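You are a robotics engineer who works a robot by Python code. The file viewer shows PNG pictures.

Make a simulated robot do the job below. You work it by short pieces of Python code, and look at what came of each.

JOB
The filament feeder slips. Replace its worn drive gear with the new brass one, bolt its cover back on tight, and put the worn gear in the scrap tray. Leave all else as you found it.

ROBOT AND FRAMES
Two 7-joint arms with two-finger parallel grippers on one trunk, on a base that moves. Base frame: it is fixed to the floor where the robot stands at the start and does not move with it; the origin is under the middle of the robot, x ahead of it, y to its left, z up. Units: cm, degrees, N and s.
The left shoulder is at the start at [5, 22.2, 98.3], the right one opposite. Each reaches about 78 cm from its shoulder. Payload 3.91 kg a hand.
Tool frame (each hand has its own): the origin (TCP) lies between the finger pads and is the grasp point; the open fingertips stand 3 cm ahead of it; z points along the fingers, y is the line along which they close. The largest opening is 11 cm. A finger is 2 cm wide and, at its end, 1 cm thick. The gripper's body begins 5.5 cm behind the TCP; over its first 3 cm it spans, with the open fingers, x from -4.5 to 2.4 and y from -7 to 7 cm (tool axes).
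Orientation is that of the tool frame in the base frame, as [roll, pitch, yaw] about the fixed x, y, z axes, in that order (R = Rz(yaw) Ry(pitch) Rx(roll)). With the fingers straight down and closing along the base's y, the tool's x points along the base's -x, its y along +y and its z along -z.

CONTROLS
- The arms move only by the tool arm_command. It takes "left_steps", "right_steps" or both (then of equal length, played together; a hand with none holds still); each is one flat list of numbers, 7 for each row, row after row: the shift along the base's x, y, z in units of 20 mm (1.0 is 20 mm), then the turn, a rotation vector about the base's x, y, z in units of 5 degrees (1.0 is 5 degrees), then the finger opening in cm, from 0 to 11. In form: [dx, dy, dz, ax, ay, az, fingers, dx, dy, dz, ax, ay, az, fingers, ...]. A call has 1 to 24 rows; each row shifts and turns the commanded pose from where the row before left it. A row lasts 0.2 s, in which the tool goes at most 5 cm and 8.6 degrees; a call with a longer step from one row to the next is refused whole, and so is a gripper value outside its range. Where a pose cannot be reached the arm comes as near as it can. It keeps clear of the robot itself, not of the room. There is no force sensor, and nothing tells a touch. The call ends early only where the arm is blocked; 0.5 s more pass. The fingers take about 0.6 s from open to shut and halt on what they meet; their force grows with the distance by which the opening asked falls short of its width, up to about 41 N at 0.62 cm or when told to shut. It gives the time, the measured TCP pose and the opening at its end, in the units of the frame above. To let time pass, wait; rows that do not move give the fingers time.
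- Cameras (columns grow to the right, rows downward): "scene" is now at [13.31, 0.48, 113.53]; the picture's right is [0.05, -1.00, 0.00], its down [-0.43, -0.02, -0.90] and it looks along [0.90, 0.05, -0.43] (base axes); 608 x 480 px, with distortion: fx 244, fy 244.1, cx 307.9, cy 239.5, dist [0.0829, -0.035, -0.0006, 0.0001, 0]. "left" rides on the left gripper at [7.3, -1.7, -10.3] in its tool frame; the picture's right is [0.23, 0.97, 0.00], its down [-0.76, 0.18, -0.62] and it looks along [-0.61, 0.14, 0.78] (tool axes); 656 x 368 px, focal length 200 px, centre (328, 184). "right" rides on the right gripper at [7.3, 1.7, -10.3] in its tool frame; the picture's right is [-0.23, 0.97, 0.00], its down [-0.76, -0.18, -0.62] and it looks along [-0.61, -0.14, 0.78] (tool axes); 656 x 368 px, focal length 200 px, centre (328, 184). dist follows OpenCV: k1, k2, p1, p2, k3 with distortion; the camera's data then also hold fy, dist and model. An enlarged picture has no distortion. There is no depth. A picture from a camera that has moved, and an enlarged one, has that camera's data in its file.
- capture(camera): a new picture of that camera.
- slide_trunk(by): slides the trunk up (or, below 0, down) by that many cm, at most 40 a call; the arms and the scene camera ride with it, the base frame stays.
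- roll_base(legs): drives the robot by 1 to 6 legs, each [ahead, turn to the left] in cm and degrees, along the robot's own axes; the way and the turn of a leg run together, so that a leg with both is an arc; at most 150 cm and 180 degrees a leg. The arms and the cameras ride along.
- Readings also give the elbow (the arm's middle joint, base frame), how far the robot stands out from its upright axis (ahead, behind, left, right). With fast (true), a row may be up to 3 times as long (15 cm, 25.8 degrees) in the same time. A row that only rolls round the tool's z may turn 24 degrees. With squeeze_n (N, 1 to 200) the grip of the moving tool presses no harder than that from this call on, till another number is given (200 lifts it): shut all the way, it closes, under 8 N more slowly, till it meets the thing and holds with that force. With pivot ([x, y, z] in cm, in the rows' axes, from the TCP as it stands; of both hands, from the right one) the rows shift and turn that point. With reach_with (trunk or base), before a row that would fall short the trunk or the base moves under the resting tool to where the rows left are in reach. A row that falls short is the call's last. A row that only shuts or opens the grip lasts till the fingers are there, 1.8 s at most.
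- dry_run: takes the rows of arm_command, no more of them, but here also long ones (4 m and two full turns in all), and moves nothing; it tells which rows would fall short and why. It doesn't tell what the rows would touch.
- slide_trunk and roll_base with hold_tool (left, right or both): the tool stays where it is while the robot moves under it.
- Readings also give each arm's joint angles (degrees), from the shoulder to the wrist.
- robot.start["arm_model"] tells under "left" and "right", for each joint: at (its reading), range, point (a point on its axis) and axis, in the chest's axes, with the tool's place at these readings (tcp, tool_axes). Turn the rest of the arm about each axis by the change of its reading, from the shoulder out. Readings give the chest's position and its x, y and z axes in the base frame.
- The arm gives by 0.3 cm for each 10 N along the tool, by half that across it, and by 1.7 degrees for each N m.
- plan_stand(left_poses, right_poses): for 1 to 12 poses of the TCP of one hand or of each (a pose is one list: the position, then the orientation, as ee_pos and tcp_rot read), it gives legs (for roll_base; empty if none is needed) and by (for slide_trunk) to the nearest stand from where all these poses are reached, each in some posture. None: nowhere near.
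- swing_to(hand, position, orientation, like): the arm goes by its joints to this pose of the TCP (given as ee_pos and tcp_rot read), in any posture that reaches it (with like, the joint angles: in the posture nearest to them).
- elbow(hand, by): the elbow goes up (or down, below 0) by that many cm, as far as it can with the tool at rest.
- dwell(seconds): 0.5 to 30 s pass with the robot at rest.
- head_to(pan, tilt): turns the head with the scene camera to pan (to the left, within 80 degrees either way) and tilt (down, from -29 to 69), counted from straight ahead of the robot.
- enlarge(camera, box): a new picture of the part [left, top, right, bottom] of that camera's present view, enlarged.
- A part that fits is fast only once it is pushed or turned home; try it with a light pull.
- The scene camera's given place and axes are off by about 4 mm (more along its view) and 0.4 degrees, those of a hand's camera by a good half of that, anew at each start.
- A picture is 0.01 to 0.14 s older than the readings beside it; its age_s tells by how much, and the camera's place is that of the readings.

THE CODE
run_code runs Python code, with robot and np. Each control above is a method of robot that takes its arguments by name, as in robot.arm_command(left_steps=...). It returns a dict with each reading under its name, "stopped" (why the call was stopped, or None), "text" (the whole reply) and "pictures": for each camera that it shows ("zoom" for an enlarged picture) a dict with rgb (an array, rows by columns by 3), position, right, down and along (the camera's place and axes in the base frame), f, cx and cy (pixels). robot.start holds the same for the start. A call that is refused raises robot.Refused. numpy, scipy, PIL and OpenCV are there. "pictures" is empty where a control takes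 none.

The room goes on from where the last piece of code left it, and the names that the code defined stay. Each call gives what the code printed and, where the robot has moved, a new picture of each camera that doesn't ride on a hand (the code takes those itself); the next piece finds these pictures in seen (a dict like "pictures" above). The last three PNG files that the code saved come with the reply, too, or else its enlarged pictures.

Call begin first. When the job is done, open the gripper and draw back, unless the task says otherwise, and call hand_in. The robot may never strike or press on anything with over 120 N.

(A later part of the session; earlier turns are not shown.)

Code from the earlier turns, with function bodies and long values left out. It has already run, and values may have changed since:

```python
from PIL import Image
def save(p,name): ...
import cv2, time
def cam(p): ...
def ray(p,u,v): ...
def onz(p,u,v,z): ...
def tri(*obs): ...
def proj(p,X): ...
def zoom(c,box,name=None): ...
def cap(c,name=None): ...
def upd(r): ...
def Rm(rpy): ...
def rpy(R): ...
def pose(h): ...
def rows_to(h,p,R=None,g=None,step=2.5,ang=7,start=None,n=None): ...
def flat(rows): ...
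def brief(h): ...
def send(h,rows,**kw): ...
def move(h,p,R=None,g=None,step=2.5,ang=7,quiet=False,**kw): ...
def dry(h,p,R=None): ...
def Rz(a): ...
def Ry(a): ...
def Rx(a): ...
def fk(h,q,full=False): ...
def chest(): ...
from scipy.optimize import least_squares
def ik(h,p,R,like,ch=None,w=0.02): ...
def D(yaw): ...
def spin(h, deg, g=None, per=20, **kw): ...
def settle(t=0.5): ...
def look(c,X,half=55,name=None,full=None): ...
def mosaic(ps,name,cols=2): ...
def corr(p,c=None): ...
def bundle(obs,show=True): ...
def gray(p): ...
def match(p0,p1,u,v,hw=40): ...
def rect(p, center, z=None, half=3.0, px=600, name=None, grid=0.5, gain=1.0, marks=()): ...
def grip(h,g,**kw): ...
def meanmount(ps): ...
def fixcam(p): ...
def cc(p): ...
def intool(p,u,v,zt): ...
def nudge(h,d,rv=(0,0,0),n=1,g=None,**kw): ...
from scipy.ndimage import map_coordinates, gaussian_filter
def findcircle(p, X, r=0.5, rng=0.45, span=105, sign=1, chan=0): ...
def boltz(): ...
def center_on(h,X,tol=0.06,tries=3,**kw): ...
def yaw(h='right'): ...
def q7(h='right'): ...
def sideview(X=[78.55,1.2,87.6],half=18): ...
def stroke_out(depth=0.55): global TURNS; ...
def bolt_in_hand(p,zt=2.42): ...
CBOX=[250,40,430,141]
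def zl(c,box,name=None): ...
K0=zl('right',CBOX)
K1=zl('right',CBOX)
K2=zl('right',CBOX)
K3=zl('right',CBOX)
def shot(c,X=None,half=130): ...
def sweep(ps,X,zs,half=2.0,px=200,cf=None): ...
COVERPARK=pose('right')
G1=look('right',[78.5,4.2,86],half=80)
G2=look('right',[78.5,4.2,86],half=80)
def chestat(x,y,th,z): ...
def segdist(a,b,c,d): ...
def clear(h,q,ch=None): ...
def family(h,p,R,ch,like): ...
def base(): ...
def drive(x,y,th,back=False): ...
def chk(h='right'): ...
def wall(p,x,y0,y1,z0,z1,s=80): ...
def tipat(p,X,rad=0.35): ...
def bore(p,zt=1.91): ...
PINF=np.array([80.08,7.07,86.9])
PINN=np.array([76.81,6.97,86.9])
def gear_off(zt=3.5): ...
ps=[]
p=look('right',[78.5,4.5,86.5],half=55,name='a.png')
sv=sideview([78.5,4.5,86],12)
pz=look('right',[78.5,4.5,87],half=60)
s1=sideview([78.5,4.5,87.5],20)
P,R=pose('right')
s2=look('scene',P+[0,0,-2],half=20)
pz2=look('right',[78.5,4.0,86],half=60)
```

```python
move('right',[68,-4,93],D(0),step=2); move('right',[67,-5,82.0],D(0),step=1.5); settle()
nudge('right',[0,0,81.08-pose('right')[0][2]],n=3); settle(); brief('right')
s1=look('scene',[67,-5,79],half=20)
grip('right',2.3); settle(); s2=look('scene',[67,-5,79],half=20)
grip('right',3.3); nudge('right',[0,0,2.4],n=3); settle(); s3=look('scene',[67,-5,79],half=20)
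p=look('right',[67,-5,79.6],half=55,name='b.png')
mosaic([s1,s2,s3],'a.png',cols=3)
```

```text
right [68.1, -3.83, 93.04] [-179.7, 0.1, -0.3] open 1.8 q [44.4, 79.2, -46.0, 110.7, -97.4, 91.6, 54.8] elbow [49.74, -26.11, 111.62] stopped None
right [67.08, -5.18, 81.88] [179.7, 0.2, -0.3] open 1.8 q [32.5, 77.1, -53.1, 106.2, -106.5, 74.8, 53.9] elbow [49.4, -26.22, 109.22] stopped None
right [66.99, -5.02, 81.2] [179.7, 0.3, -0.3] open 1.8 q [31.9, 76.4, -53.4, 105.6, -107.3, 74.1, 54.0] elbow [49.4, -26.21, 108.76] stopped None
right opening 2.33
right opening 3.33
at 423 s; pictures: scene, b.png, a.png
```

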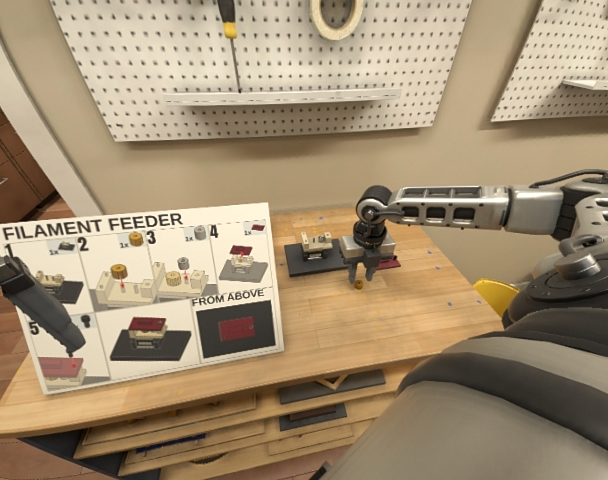

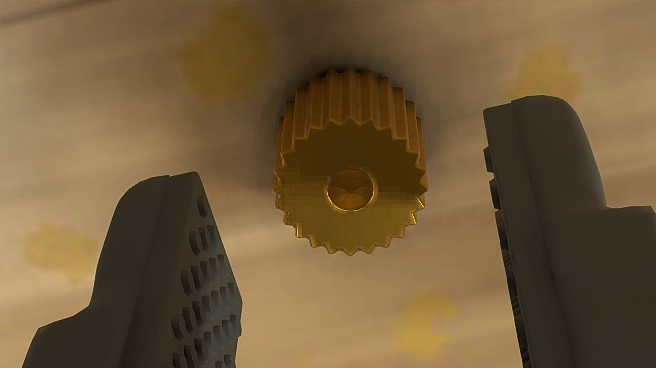

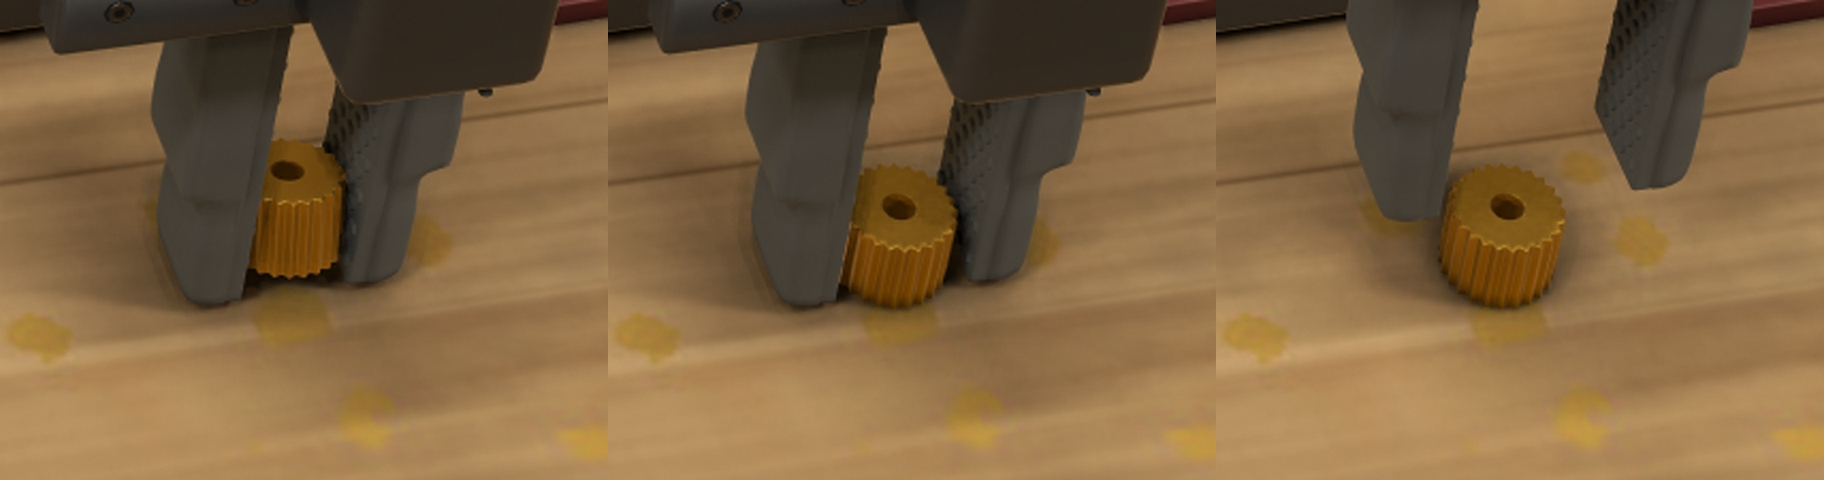

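```python
def findgear(p,X,rng=0.6,span=80):
    q=fixcam(p); half=1.3+rng; px=int(half*200)
    im=rect(q,X,half=half,px=px,grid=0).astype(np.float32); sat=1-im[...,2]/(im[...,0]+3)
    sat=gaussian_filter(sat,1.0)
    away=np.array(X[:2])-q['position'][:2]; a0=np.arctan2(away[1],away[0])
    A=a0+np.radians(np.linspace(-span,span,161)); g=np.arange(-rng,rng,0.01); DX,DY=np.meshgrid(g,g,indexing='ij'); s=100
    def samp(rr): return map_coordinates(sat,[(half-DX[...,None]-rr*np.cos(A))*s,(half-DY[...,None]-rr*np.sin(A))*s],order=1)
    sc=sum(samp(0.98-d)-samp(0.98+d) for d in(0.03,0.07,0.11)).mean(-1)
    i,j=np.unravel_index(sc.argmax(),sc.shape)
    return np.array([X[0]+g[i],X[1]+g[j],X[2]])
NG=findgear(p,np.array([66.8,-5,79.56])); print(NG)
move('right',[NG[0],NG[1],83.2],D(0)); 
ps=[];cs=[]
for dy in(0,90,90,-90,-90,-90,90,90):
    if dy: spin('right',dy)
    settle(); p=look('right',NG,half=55); c=findgear(p,NG); P,R=p['tool']; ps.append(p); cs.append(c)
    print(round(yaw()),c,P,'in tool',R.T@(c-P))
mosaic([rect(fixcam(p),NG,half=1.3,px=260,gain=1.3,marks=[c]) for p,c in zip(ps,cs)],'a.png',cols=4)
```

```text
[66.88 -5.   79.56]
right [66.82, -5.3, 83.26] [179.6, -0.4, 0.2] open 3.33 q [33.0, 78.6, -52.2, 108.3, -105.9, 75.8, 54.3] elbow [49.17, -26.47, 110.0] stopped None
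0 [66.81 -5.27 79.56] [66.77 -5.27 83.24] in tool [ 0.021 -0.026  3.68 ]
90 [66.84 -5.08 79.56] [66.91 -5.13 83.22] in tool [ 0.095 -0.07   3.659]
180 [66.79 -5.11 79.56] [66.91 -5.12 83.27] in tool [0.107 0.042 3.71 ]
90 [66.91 -5.1  79.56] [66.99 -5.1  83.12] in tool [ 0.038 -0.049  3.56 ]
0 [66.92 -5.14 79.56] [66.89 -5.08 83.08] in tool [0.054 0.029 3.52 ]
-90 [66.71 -5.21 79.56] [66.91 -5.09 83.07] in tool [0.089 0.163 3.513]
0 [66.91 -5.15 79.56] [66.8  -5.09 83.06] in tool [0.14  0.024 3.499]
90 [66.83 -4.98 79.56] [66.82 -5.08 83.06] in tool [0.124 0.035 3.499]
at 437 s; pictures: scene, a.png
```

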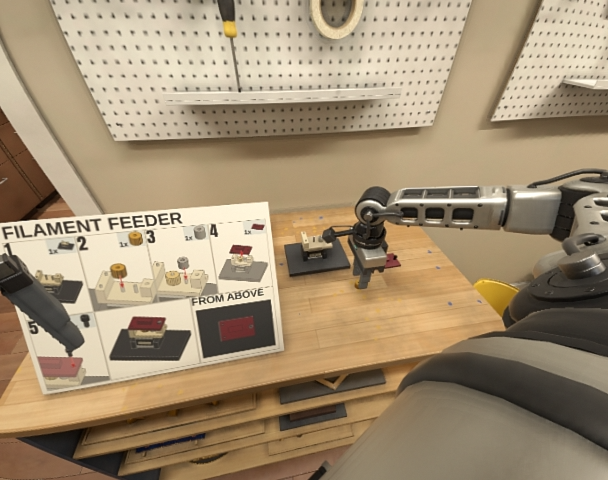

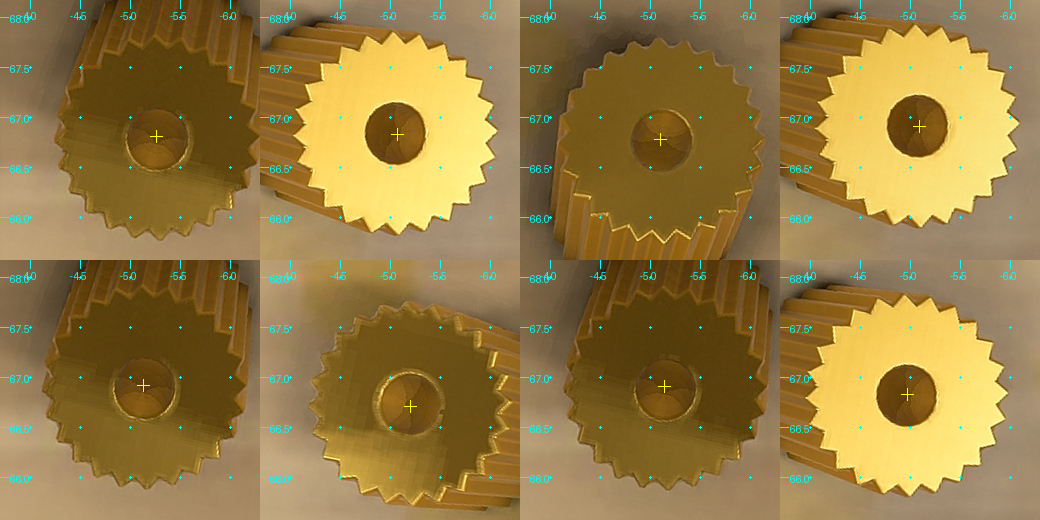

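```python
nudge('right',[0,0.06,-1.12],n=3); settle(); brief('right')
p=look('right',NG,half=55); P,R=p['tool']; print(R.T@(findgear(p,NG)-P))
grip('right',0,squeeze_n=25); settle(); brief('right'); ZG=pose('right')[0][2]
h0=look('right',NG,half=55)
nudge('right',[0,0,3],n=3); move('right',[70,-3,94],D(90),quiet=True); move('right',[78.5,4.43,92.6],D(90),step=1.5); settle()
p=look('right',[78.5,5,87.5],half=75,name='a.png'); sv=sideview([78.5,4.4,87.5],12); save(sv,'b.png'); print(bore(p,ZG-79.56))
```

```text
right [66.79, -4.93, 82.02] [-179.5, 0.5, 90.2] open 3.33 q [34.5, 77.2, -54.9, 106.7, -106.1, 75.4, -35.9] elbow [49.37, -26.15, 109.27] stopped None
[-0.058 -0.089  2.461]
right opening 1.82
right [66.79, -4.93, 82.02] [-179.5, 0.5, 90.2] open 1.82 q [34.5, 77.2, -54.9, 106.7, -106.1, 75.4, -35.9] elbow [49.37, -26.15, 109.27] stopped None
right [78.62, 4.23, 92.63] [-179.9, -0.3, 90.0] open 1.82 q [62.1, 51.9, -53.4, 79.2, -109.1, 99.8, -43.8] elbow [57.82, -14.99, 107.22] stopped None
[-0.03 -0.    2.46]
at 445 s; pictures: scene, a.png, b.png
```

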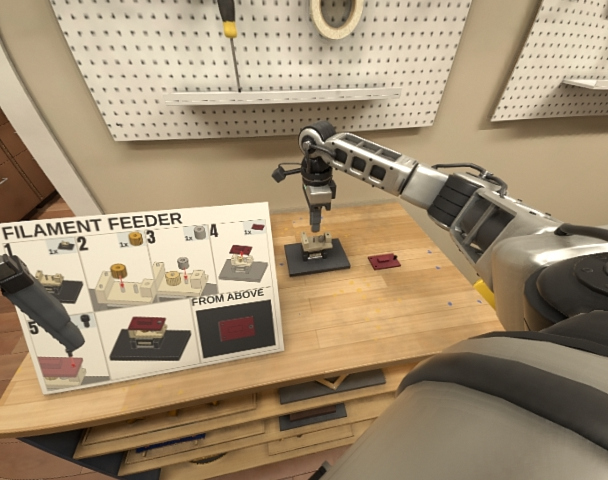

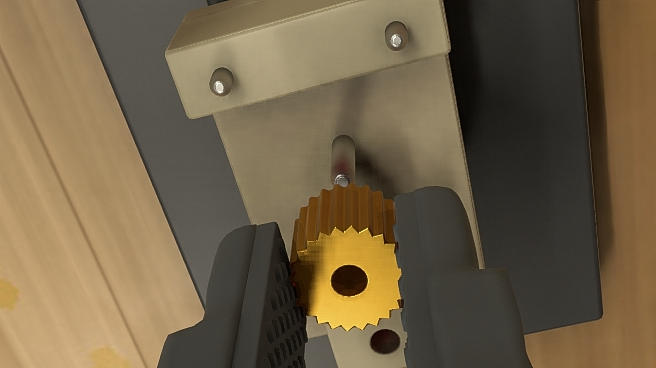

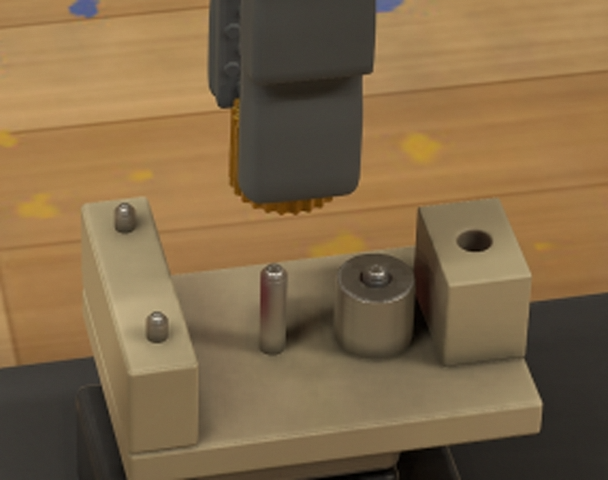

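```python
def gear_off(zt=4.06):
    settle(); p=look('right',[78.5,5.5,87],half=75); P,R=p['tool']
    a,b=tipat(p,PINF),tipat(p,PINN)
    # depth from the pins' spacing
    q=fixcam(p); s=3.26/np.linalg.norm(a-b); m=q['position']+((a+b)/2-q['position'])*s
    sh=m+[0.05,-2.59,-0.63]
    g=P+R@np.array([-0.03,0.0,zt]); d=sh-g; print('gear bottom',g,'shaft - gear (pins scale)',d,' (reading)',((a+b)/2+[0.05,-2.59,-0.63]-g)); return p,d
def vrect(p,X,half=1.6,s=150,name=None):
    # vertical plane through X that faces the camera; a line is drawn along the vertical through X
    v=np.array(X,float)-p['position']; v[2]=0; v/=np.linalg.norm(v); rt=np.array([v[1],-v[0],0]); n=int(2*half*s); j,i=np.mgrid[0:n,0:n]
    Y=np.array(X)+(i[...,None]/s-half)*rt+(half-j[...,None]/s)*np.array([0,0,1.])-p['position']
    w=Y@p['along']; U=p['cx']+p['f']*(Y@p['right'])/w; V=p['cy']+p['f']*(Y@p['down'])/w
    im=cv2.remap(p['rgb'],U.astype(np.float32),V.astype(np.float32),cv2.INTER_CUBIC)
    for k in np.arange(-half,half,0.1):
        ii=int(round((k+half)*s)); im[n//2-(6 if abs(k*2-round(k*2))<1e-6 else 2):n//2+2,ii]=(0,255,255)
    if name: Image.fromarray(im).save(name)
    return im
p,d=gear_off()
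nudge('right',[d[0],d[1],d[2]+0.45],n=4); p,d=gear_off(); sv=sideview([78.5,4.4,86.5],12); save(sv,'b.png')
Xs=onz(sv,*proj(sv,[78.5,4.43,86.3]),86.3); vrect(sv,[78.5,4.43,86.3],half=2.0,name='a.png');
```

```text
gear bottom [78.593  4.241 88.56 ] shaft - gear (pins scale) [-0.094  0.14  -2.161]  (reading) [-0.109  0.104 -2.29 ]
gear bottom [78.393  4.451 86.64 ] shaft - gear (pins scale) [ 0.096  0.002 -0.35 ]  (reading) [ 0.094 -0.004 -0.37 ]
at 447 s; pictures: scene, b.png, a.png
```

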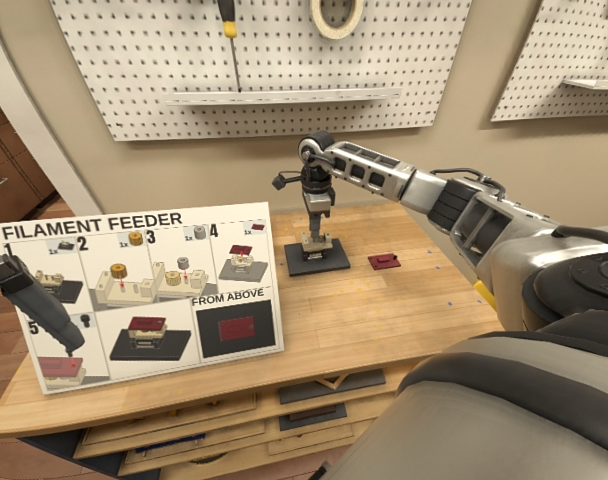

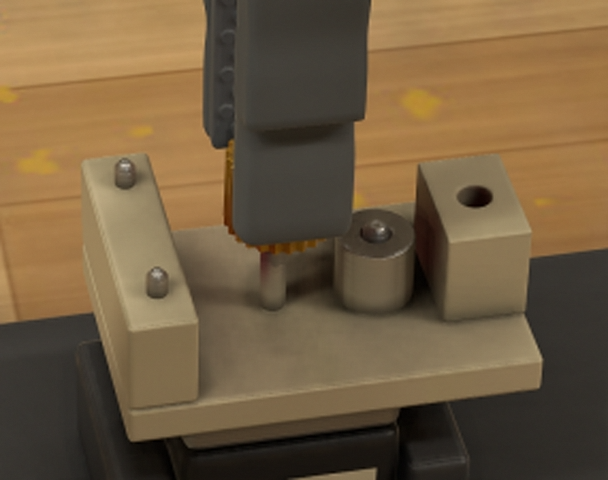

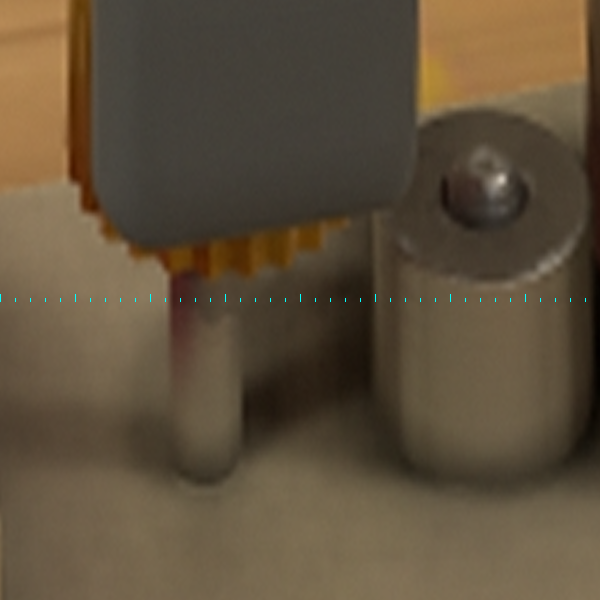

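```python
nudge('right',[0.07,0.17,0]); p,d=gear_off(); sv=sideview([78.5,4.4,86.5],12); vrect(sv,[78.5,4.95,86.3],half=2.0,name='a.png'); save(p,'b.png')
```

```text
gear bottom [78.613  4.551 86.57 ] shaft - gear (pins scale) [ 0.011 -0.134 -0.352]  (reading) [ 0.018 -0.116 -0.3  ]
at 448 s; pictures: scene, a.png, b.png
```

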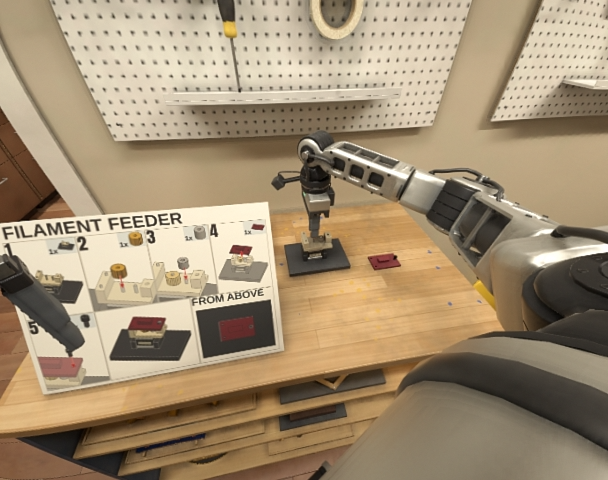

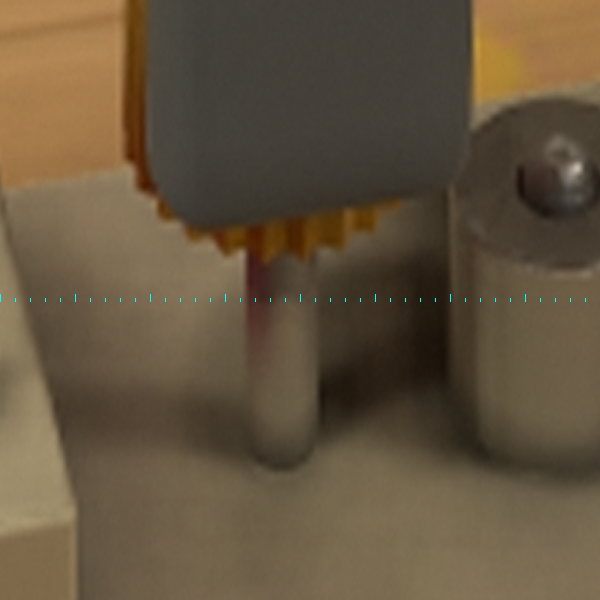

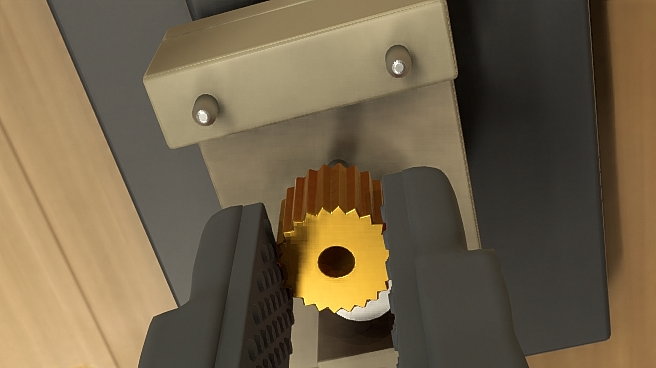

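```python
ims=[]
for dv in([0,0.02,-0.3],[0,0.02,-0.25],[0,0.05,-0.25]):
    z0=d[2]; nudge('right',dv,n=3); p,d=gear_off(); print('   went',round(d[2]-z0,2),'bore',bore(p,2.46))
    ims.append(vrect(sideview([78.5,4.4,86.5],12),[78.5,4.85,86.3],half=2.0,s=110))
mosaic(ims,'a.png',cols=3)
```

```text
gear bottom [78.49   4.514 86.36 ] shaft - gear (pins scale) [-0.02  -0.137 -0.128]  (reading) [-0.015 -0.124 -0.09 ]
   went 0.22 bore [-0.03 -0.    2.46]
gear bottom [78.543  4.454 86.01 ] shaft - gear (pins scale) [-0.018 -0.108  0.228]  (reading) [-0.014 -0.097  0.26 ]
   went 0.36 bore [-0.03 -0.    2.46]
gear bottom [78.55  4.51 85.72] shaft - gear (pins scale) [-0.032 -0.118  0.359]  (reading) [-0.007 -0.049  0.55 ]
   went 0.13 bore [-0.03 -0.    2.46]
at 452 s; pictures: scene, a.png
```

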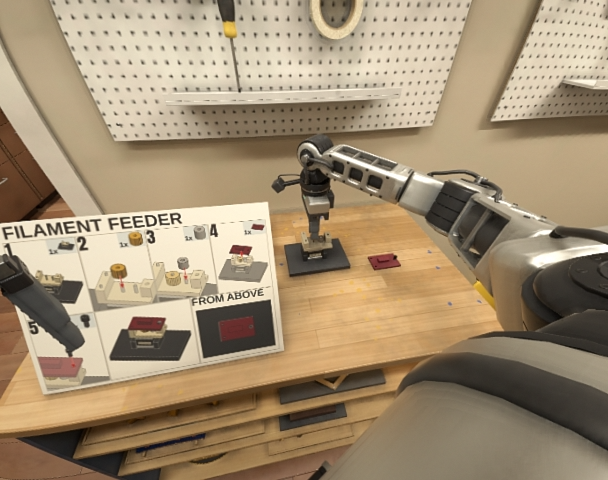

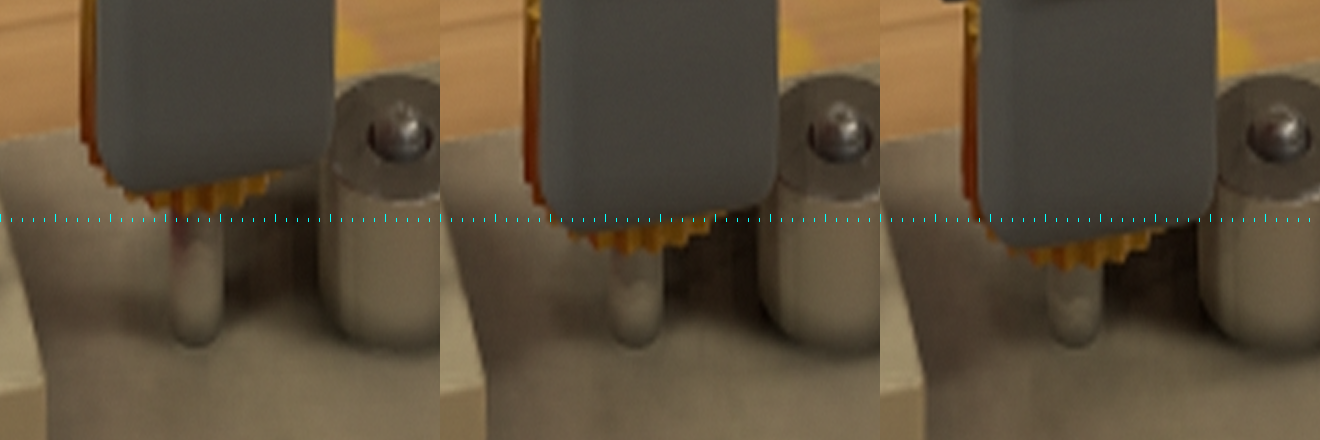

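```python
ims=[]
for dv in([0,0.10,0.0],[0,0.0,-0.2],[0,0,-0.2]):
    z0=d[2]; nudge('right',dv,n=3); p,d=gear_off(); print('   went',round(d[2]-z0,2),'bore',bore(p,2.46))
    ims.append(vrect(sideview([78.5,4.4,86.5],12),[78.5,4.85,86.3],half=2.0,s=110))
    if dv[2]<0 and d[2]-z0<0.08: break
mosaic(ims,'a.png',cols=3); save(p,'b.png')
```

```text
gear bottom [78.52  4.53 85.71] shaft - gear (pins scale) [-0.006 -0.124  0.38 ]  (reading) [ 0.018 -0.059  0.56 ]
   went 0.02 bore [-0.03 -0.    2.46]
gear bottom [78.44   4.587 85.65 ] shaft - gear (pins scale) [-0.005 -0.146  0.619]  (reading) [-0.005 -0.145  0.62 ]
   went 0.24 bore [-0.03  0.    2.46]
gear bottom [78.43   4.457 85.49 ] shaft - gear (pins scale) [-0.016 -0.141  0.717]  (reading) [-0.007 -0.118  0.78 ]
   went 0.1 bore [-0.03  0.    2.46]
at 456 s; pictures: scene, a.png, b.png
```

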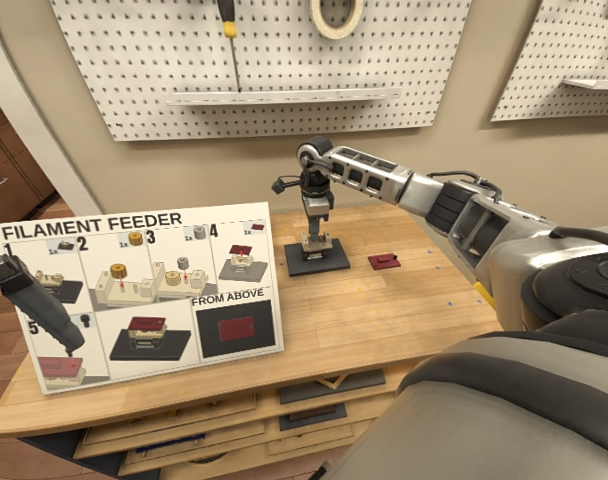

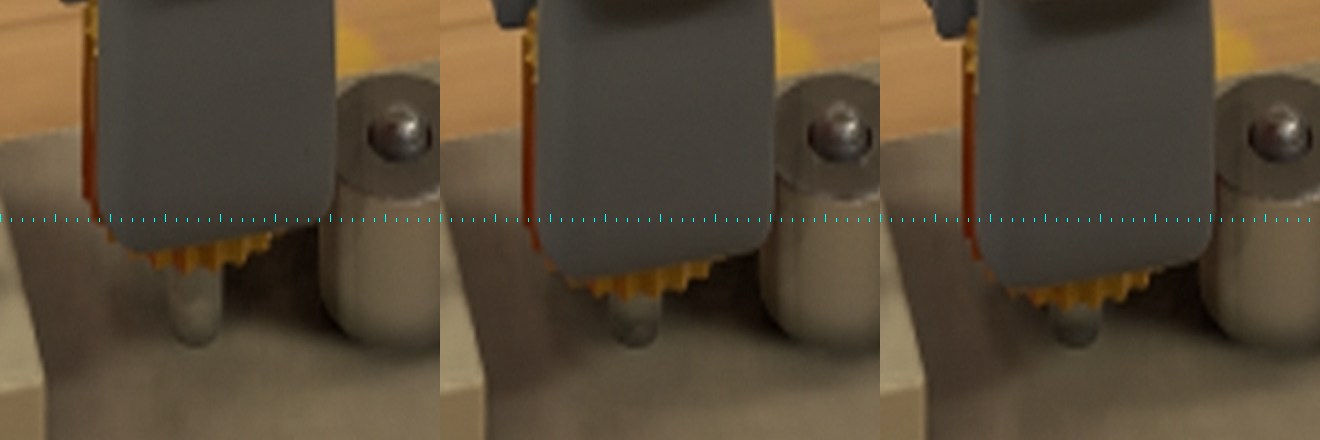

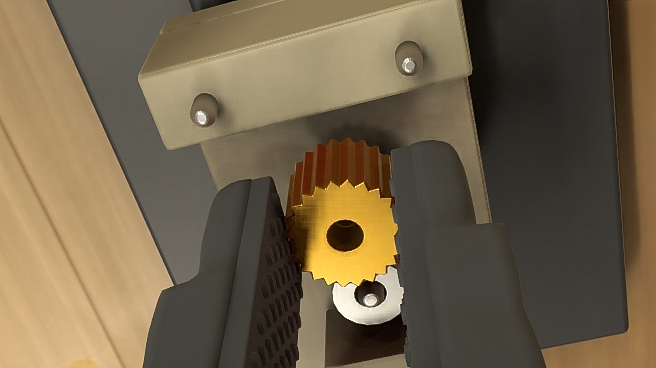

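```python
ims=[]
for dv in([0,-0.05,-0.4],[0,0.0,-0.4],[0,0,-0.35]):
    z0=d[2]; nudge('right',dv,n=3); p,d=gear_off(); print('   went',round(d[2]-z0,2),'bore',bore(p,2.46))
    ims.append(vrect(sideview([78.5,4.4,86.5],12),[78.5,4.85,85.8],half=2.0,s=110))
    if dv[2]<0 and d[2]-z0<0.15: break
mosaic(ims,'a.png',cols=3); save(p,'b.png')
```

```text
gear bottom [78.62   4.597 85.13 ] shaft - gear (pins scale) [-0.024 -0.146  1.122]  (reading) [-0.021 -0.139  1.14 ]
   went 0.41 bore [-0.03  0.    2.46]
gear bottom [78.52   4.577 84.64 ] shaft - gear (pins scale) [-0.024 -0.142  1.568]  (reading) [-0.015 -0.117  1.63 ]
   went 0.45 bore [-0.03  0.    2.46]
gear bottom [78.46   4.574 84.4  ] shaft - gear (pins scale) [-0.021 -0.139  1.732]  (reading) [-0.001 -0.083  1.87 ]
   went 0.16 bore [-0.07  0.03  2.46]
at 460 s; pictures: scene, a.png, b.png
```

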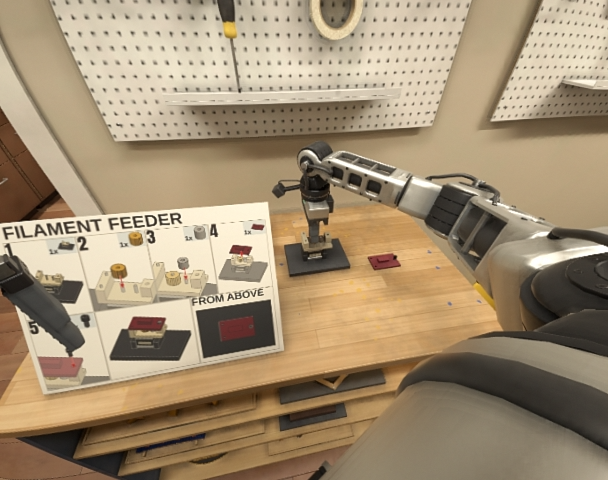

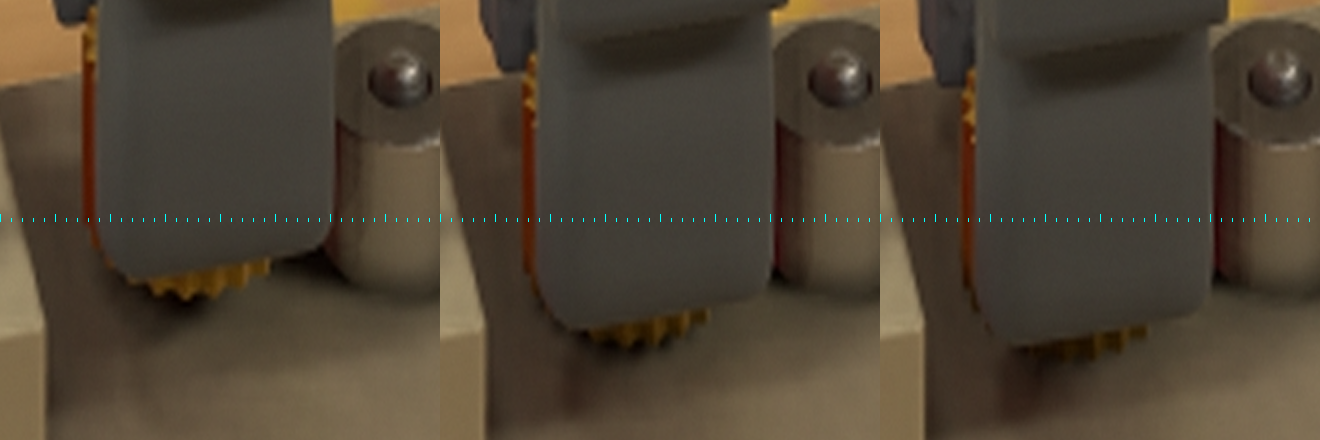

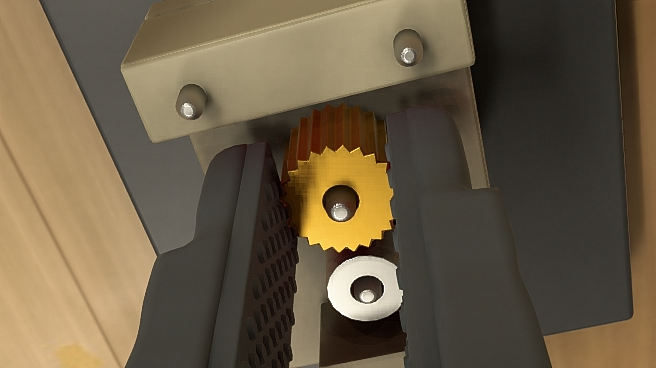

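```python
nudge('right',[0,0,-0.25],n=2); p,d=gear_off()
nudge('right',[0,0,0.35],n=2); grip('right',3.2); nudge('right',[0,0,3.3],n=4); settle()
q1=look('right',[78.5,4.2,86],half=60); sv=sideview([78.5,4.4,86.0],15); save(sv,'b.png')
spin('right',-180); settle(); q2=look('right',[78.5,4.2,86],half=60); spin('right',180)
mosaic([rect(fixcam(q),[78.5,4.0,86.0],half=2.5,px=450,gain=1.2) for q in(q1,q2,G1,G2)],'a.png')
```

```text
gear bottom [78.474  4.581 84.4  ] shaft - gear (pins scale) [-0.03  -0.156  1.72 ]  (reading) [-0.008 -0.096  1.87 ]
right opening 3.22
at 469 s; pictures: scene, b.png, a.png
```

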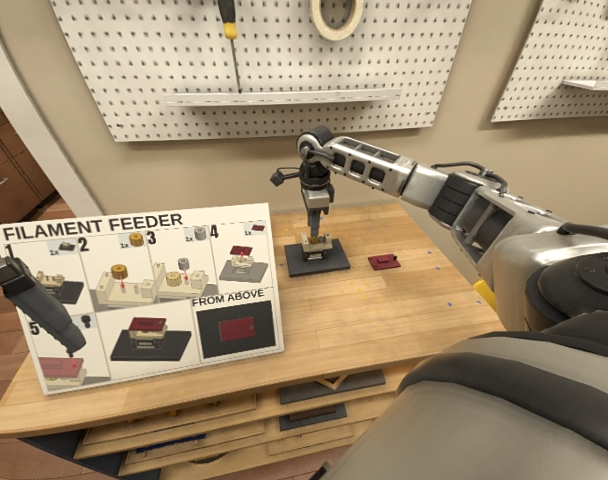

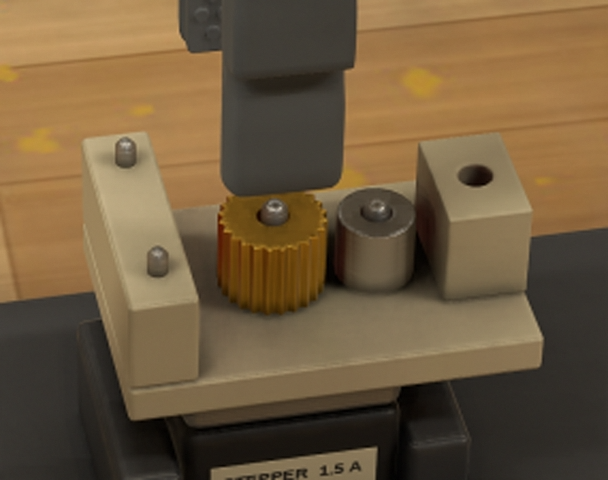

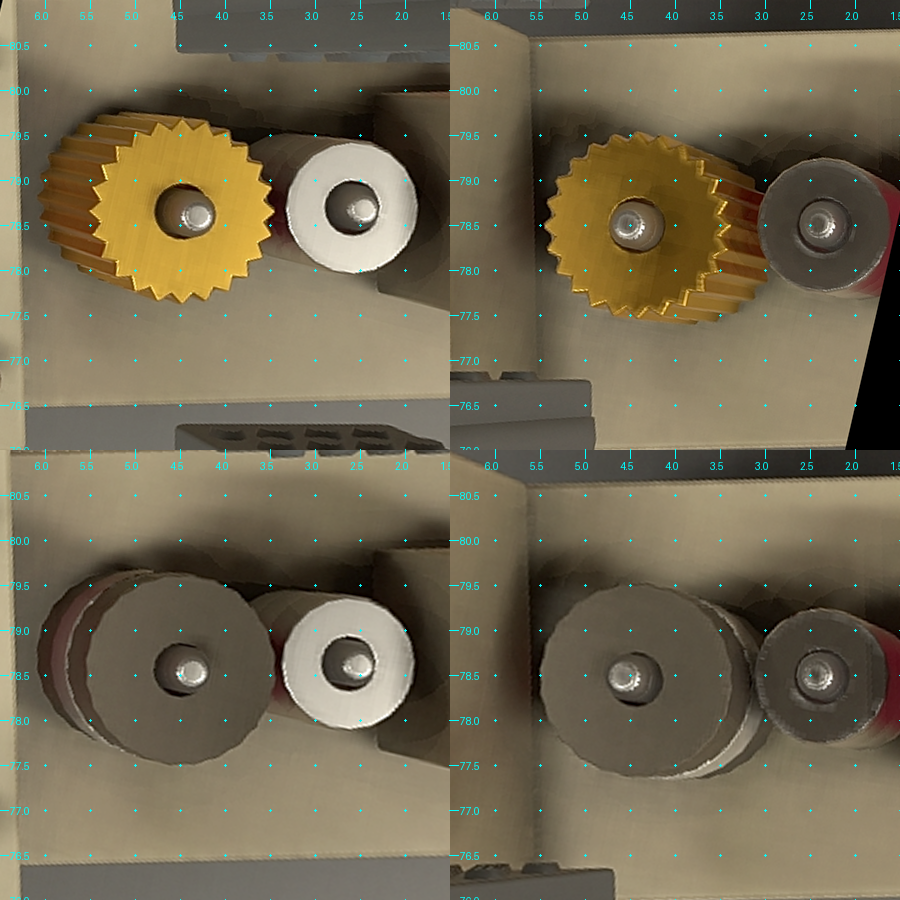

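```python
move('right',[78,0,94],D(91.5),quiet=True); move('right',[74.05,-15,92],D(91.5),quiet=True)
grip('right',2.6); move('right',[74.05,-15.0,83.4],D(91.5),step=1.5); settle()
p=look('right',[74.05,-15,79],half=90,name='a.png')
rect(fixcam(p),[74,-15,79.46],half=4.2,px=672,gain=1.4,marks=[p['tool'][0]],name='b.png'); print(COVERPARK[0])
```

```text
right opening 2.6
right [74.08, -14.72, 83.3] [179.9, -0.1, 91.7] open 2.6 q [41.3, 80.3, -58.7, 84.8, -95.9, 72.4, -62.2] elbow [49.17, -26.66, 111.19] stopped None
[ 74.05 -14.99  81.66]
at 475 s; pictures: scene, a.png, b.png
```

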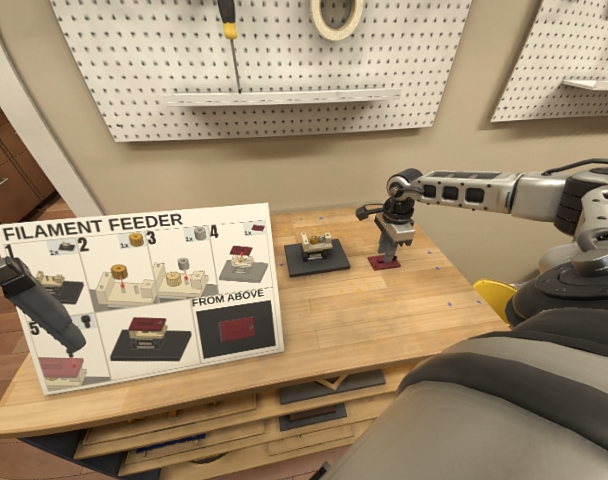

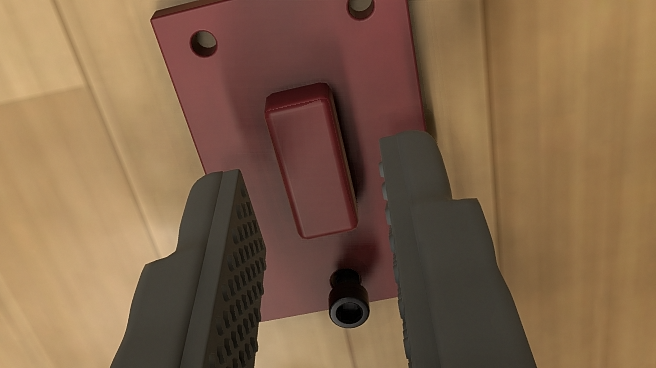

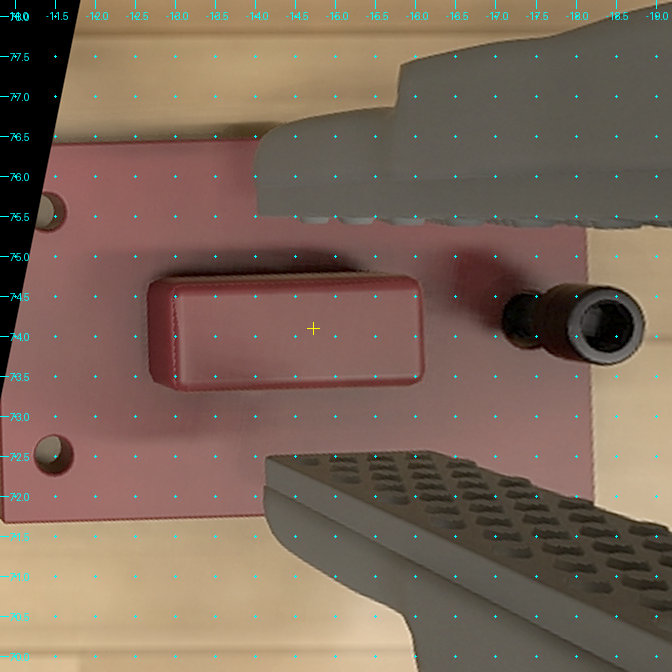

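```python
nudge('right',[-0.06,-0.1,81.68-pose('right')[0][2]],n=4); settle(); brief('right')
grip('right',0,squeeze_n=30); settle(); k0=zl('right',CBOX)
nudge('right',[0,0,1.5],n=5); nudge('right',[0,0,3],n=3); settle(); k1=zl('right',CBOX); brief('right')
mosaic([k1,K3],'a.png'); P,R=pose('right'); save(look('scene',P+[0,-1,-3],half=22),'b.png')
```

```text
right [74.01, -14.96, 81.62] [179.9, -0.2, 91.7] open 2.6 q [40.0, 79.0, -59.4, 83.2, -96.5, 70.3, -62.7] elbow [49.54, -26.05, 110.4] stopped None
right opening 1.29
right [74.13, -14.91, 86.19] [180.0, -0.1, 91.7] open 1.29 q [43.0, 82.4, -56.7, 87.0, -94.9, 76.2, -62.0] elbow [48.85, -27.3, 112.08] stopped None
at 481 s; pictures: scene, a.png, b.png
```

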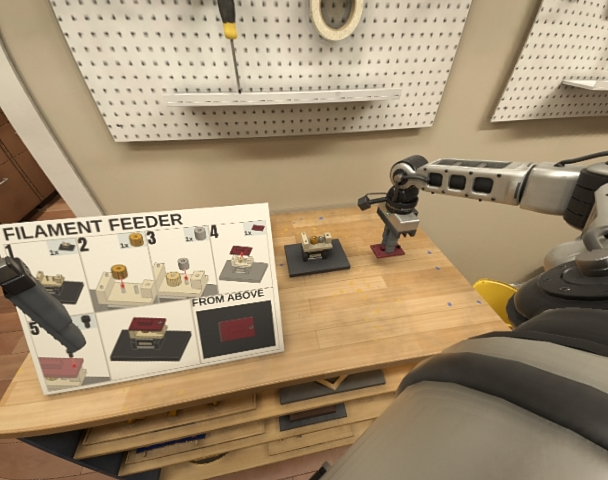

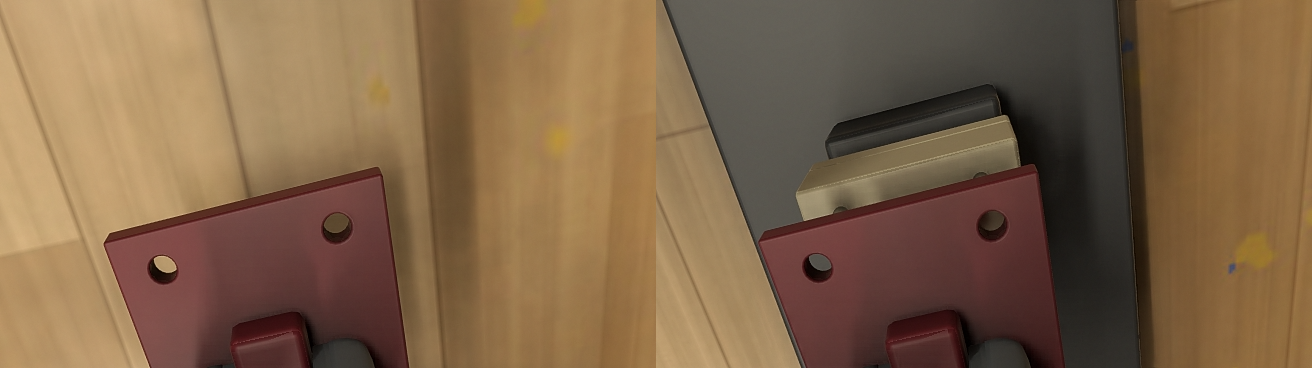

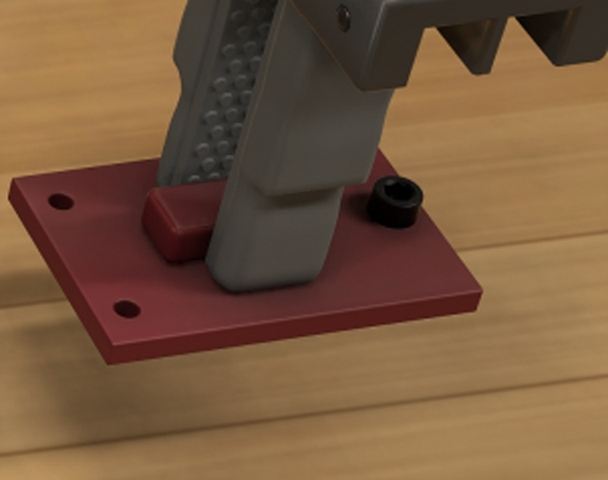

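```python
move('right',[75,-13,94],D(91.4),quiet=True); move('right',[78.6,3.97,93.7],D(91.4),step=1.5); settle()
k2=zl('right',CBOX)
def overlay(a,b): 
    ga,gb=gray(a),gray(b); f=lambda g:np.clip(g*1.5,0,255).astype(np.uint8)
    return np.dstack([f(ga),f(gb),f(gb)])
def wallpose(p):
    # the wall's two outer bottom corners and the cradle's, in the tool frame
    return None
mosaic([k2,K3,overlay(k2,K3)],'a.png'); brief('right')
for uv in[(141,193),(352,118),(171,125),(338,88)]: print(uv,match(K3,k2,*uv,hw=14)-uv)
```

```text
right [78.63, 3.96, 93.44] [179.9, -0.2, 91.5] open 1.29 q [63.3, 52.7, -54.1, 79.6, -108.4, 100.3, -45.2] elbow [57.82, -15.32, 108.03] stopped None
right [78.64, 3.92, 93.49] [179.9, -0.2, 91.5] open 1.29 q [63.2, 52.6, -54.1, 79.5, -108.5, 100.3, -45.3] elbow [57.74, -15.25, 107.73] stopped None
(141, 193) [-7.853 -5.001]
(352, 118) [-3.738 -6.052]
(171, 125) [-6.076 -6.028]
(338, 88) [-3.959 -6.111]
at 485 s; pictures: scene, a.png
```

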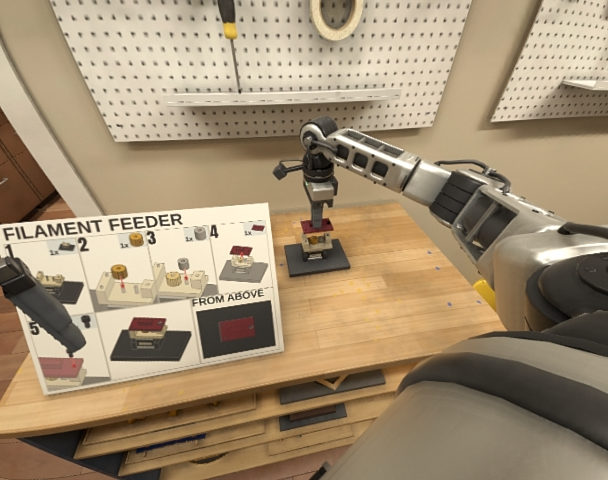

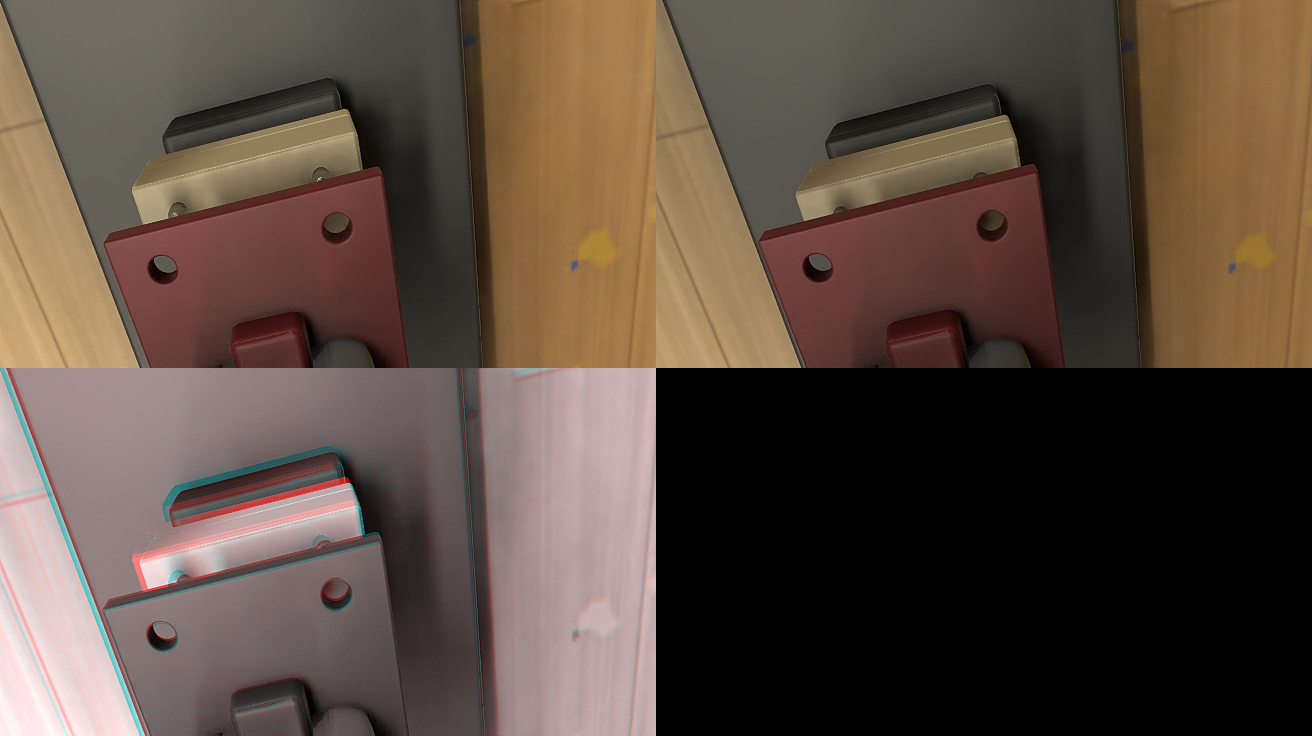

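```python
FE=[((360,135),83.8),((133,190),83.8),((346,96),79.4),((165,141),79.4)]
k0c=cc(K0); FX=[onz(k0c,*uv,z) for uv,z in FE]; print(np.array(FX))
def cover_off(p):
    q=cc(p); P,R=p['tool']; obs=[]
    for (uv,z),X in zip(FE,FX):
        pr=proj(q,X); g0,g1=gray(K0),gray(p); hw=11; u,v=uv
        T=g0[v-hw:v+hw+1,u-hw:u+hw+1]; a,b=int(pr[0])-hw-22,int(pr[1])-hw-22
        m=cv2.matchTemplate(g1[b:b+2*hw+45,a:a+2*hw+45],T,cv2.TM_CCOEFF_NORMED); m=cv2.resize(m,None,fx=5,fy=5,interpolation=cv2.INTER_CUBIC)
        j,i=np.unravel_index(m.argmax(),m.shape); obs.append([a+hw+(i+0.5)/5-0.5,b+hw+(j+0.5)/5-0.5])
    def f(t):
        qq=dict(q); qq['position']=q['position']+t
        return np.r_[np.concatenate([proj(qq,X)-o for X,o in zip(FX,obs)])/0.5,t[2]/0.12]
    s=least_squares(f,np.zeros(3)); Pt=P+s.x
    hs=(onz(k0c,162,268,87)+onz(k0c,336,225,87))/2; ht=K0['tool'][1].T@(hs-K0['tool'][0])
    sh=(match(K3,p,162,268,hw=22)-(162,268)+match(K3,p,336,225,hw=22)-(336,225))/2
    hn=(intool(p,162+sh[0],268+sh[1],ht[2])+intool(p,336+sh[0],225+sh[1],ht[2]))/2
    d=hs-(Pt+R@hn); print('seat - cover',d,'res',np.abs(s.fun[:-1]).max().round(1),'shift in hand',sh); return d
for q in(K0,K1,K2): cover_off(q)
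move('right',[78.54,3.95,91.05],Rm([-179.9,-0.25,91.4]),step=0.8); settle(); k3=zl('right',CBOX); d=cover_off(k3)
mosaic([k3,K2],'a.png'); save(sideview([78.5,4,86.5],22),'b.png')
```

```text
[[80.891  7.776 83.8  ]
 [75.968  7.706 83.8  ]
 [80.883  7.863 79.4  ]
 [76.103  7.803 79.4  ]]
seat - cover [1.691 0.048 0.   ] res 0.0 shift in hand [-88.152  21.251]
seat - cover [ 1.688 -0.005 -0.34 ] res 0.9 shift in hand [-86.614  19.523]
seat - cover [ 1.678 -0.12  -1.078] res 1.1 shift in hand [-86.958  20.3  ]
right [78.56, 4.05, 91.13] [-179.5, -0.3, 91.7] open 1.29 q [61.0, 52.3, -54.8, 78.4, -108.9, 97.6, -45.8] elbow [57.69, -15.35, 106.87] stopped None
seat - cover [-1.665 -0.07  -0.914] res 0.8 shift in hand [ 88.339 -19.55 ]
at 487 s; pictures: scene, a.png, b.png
```

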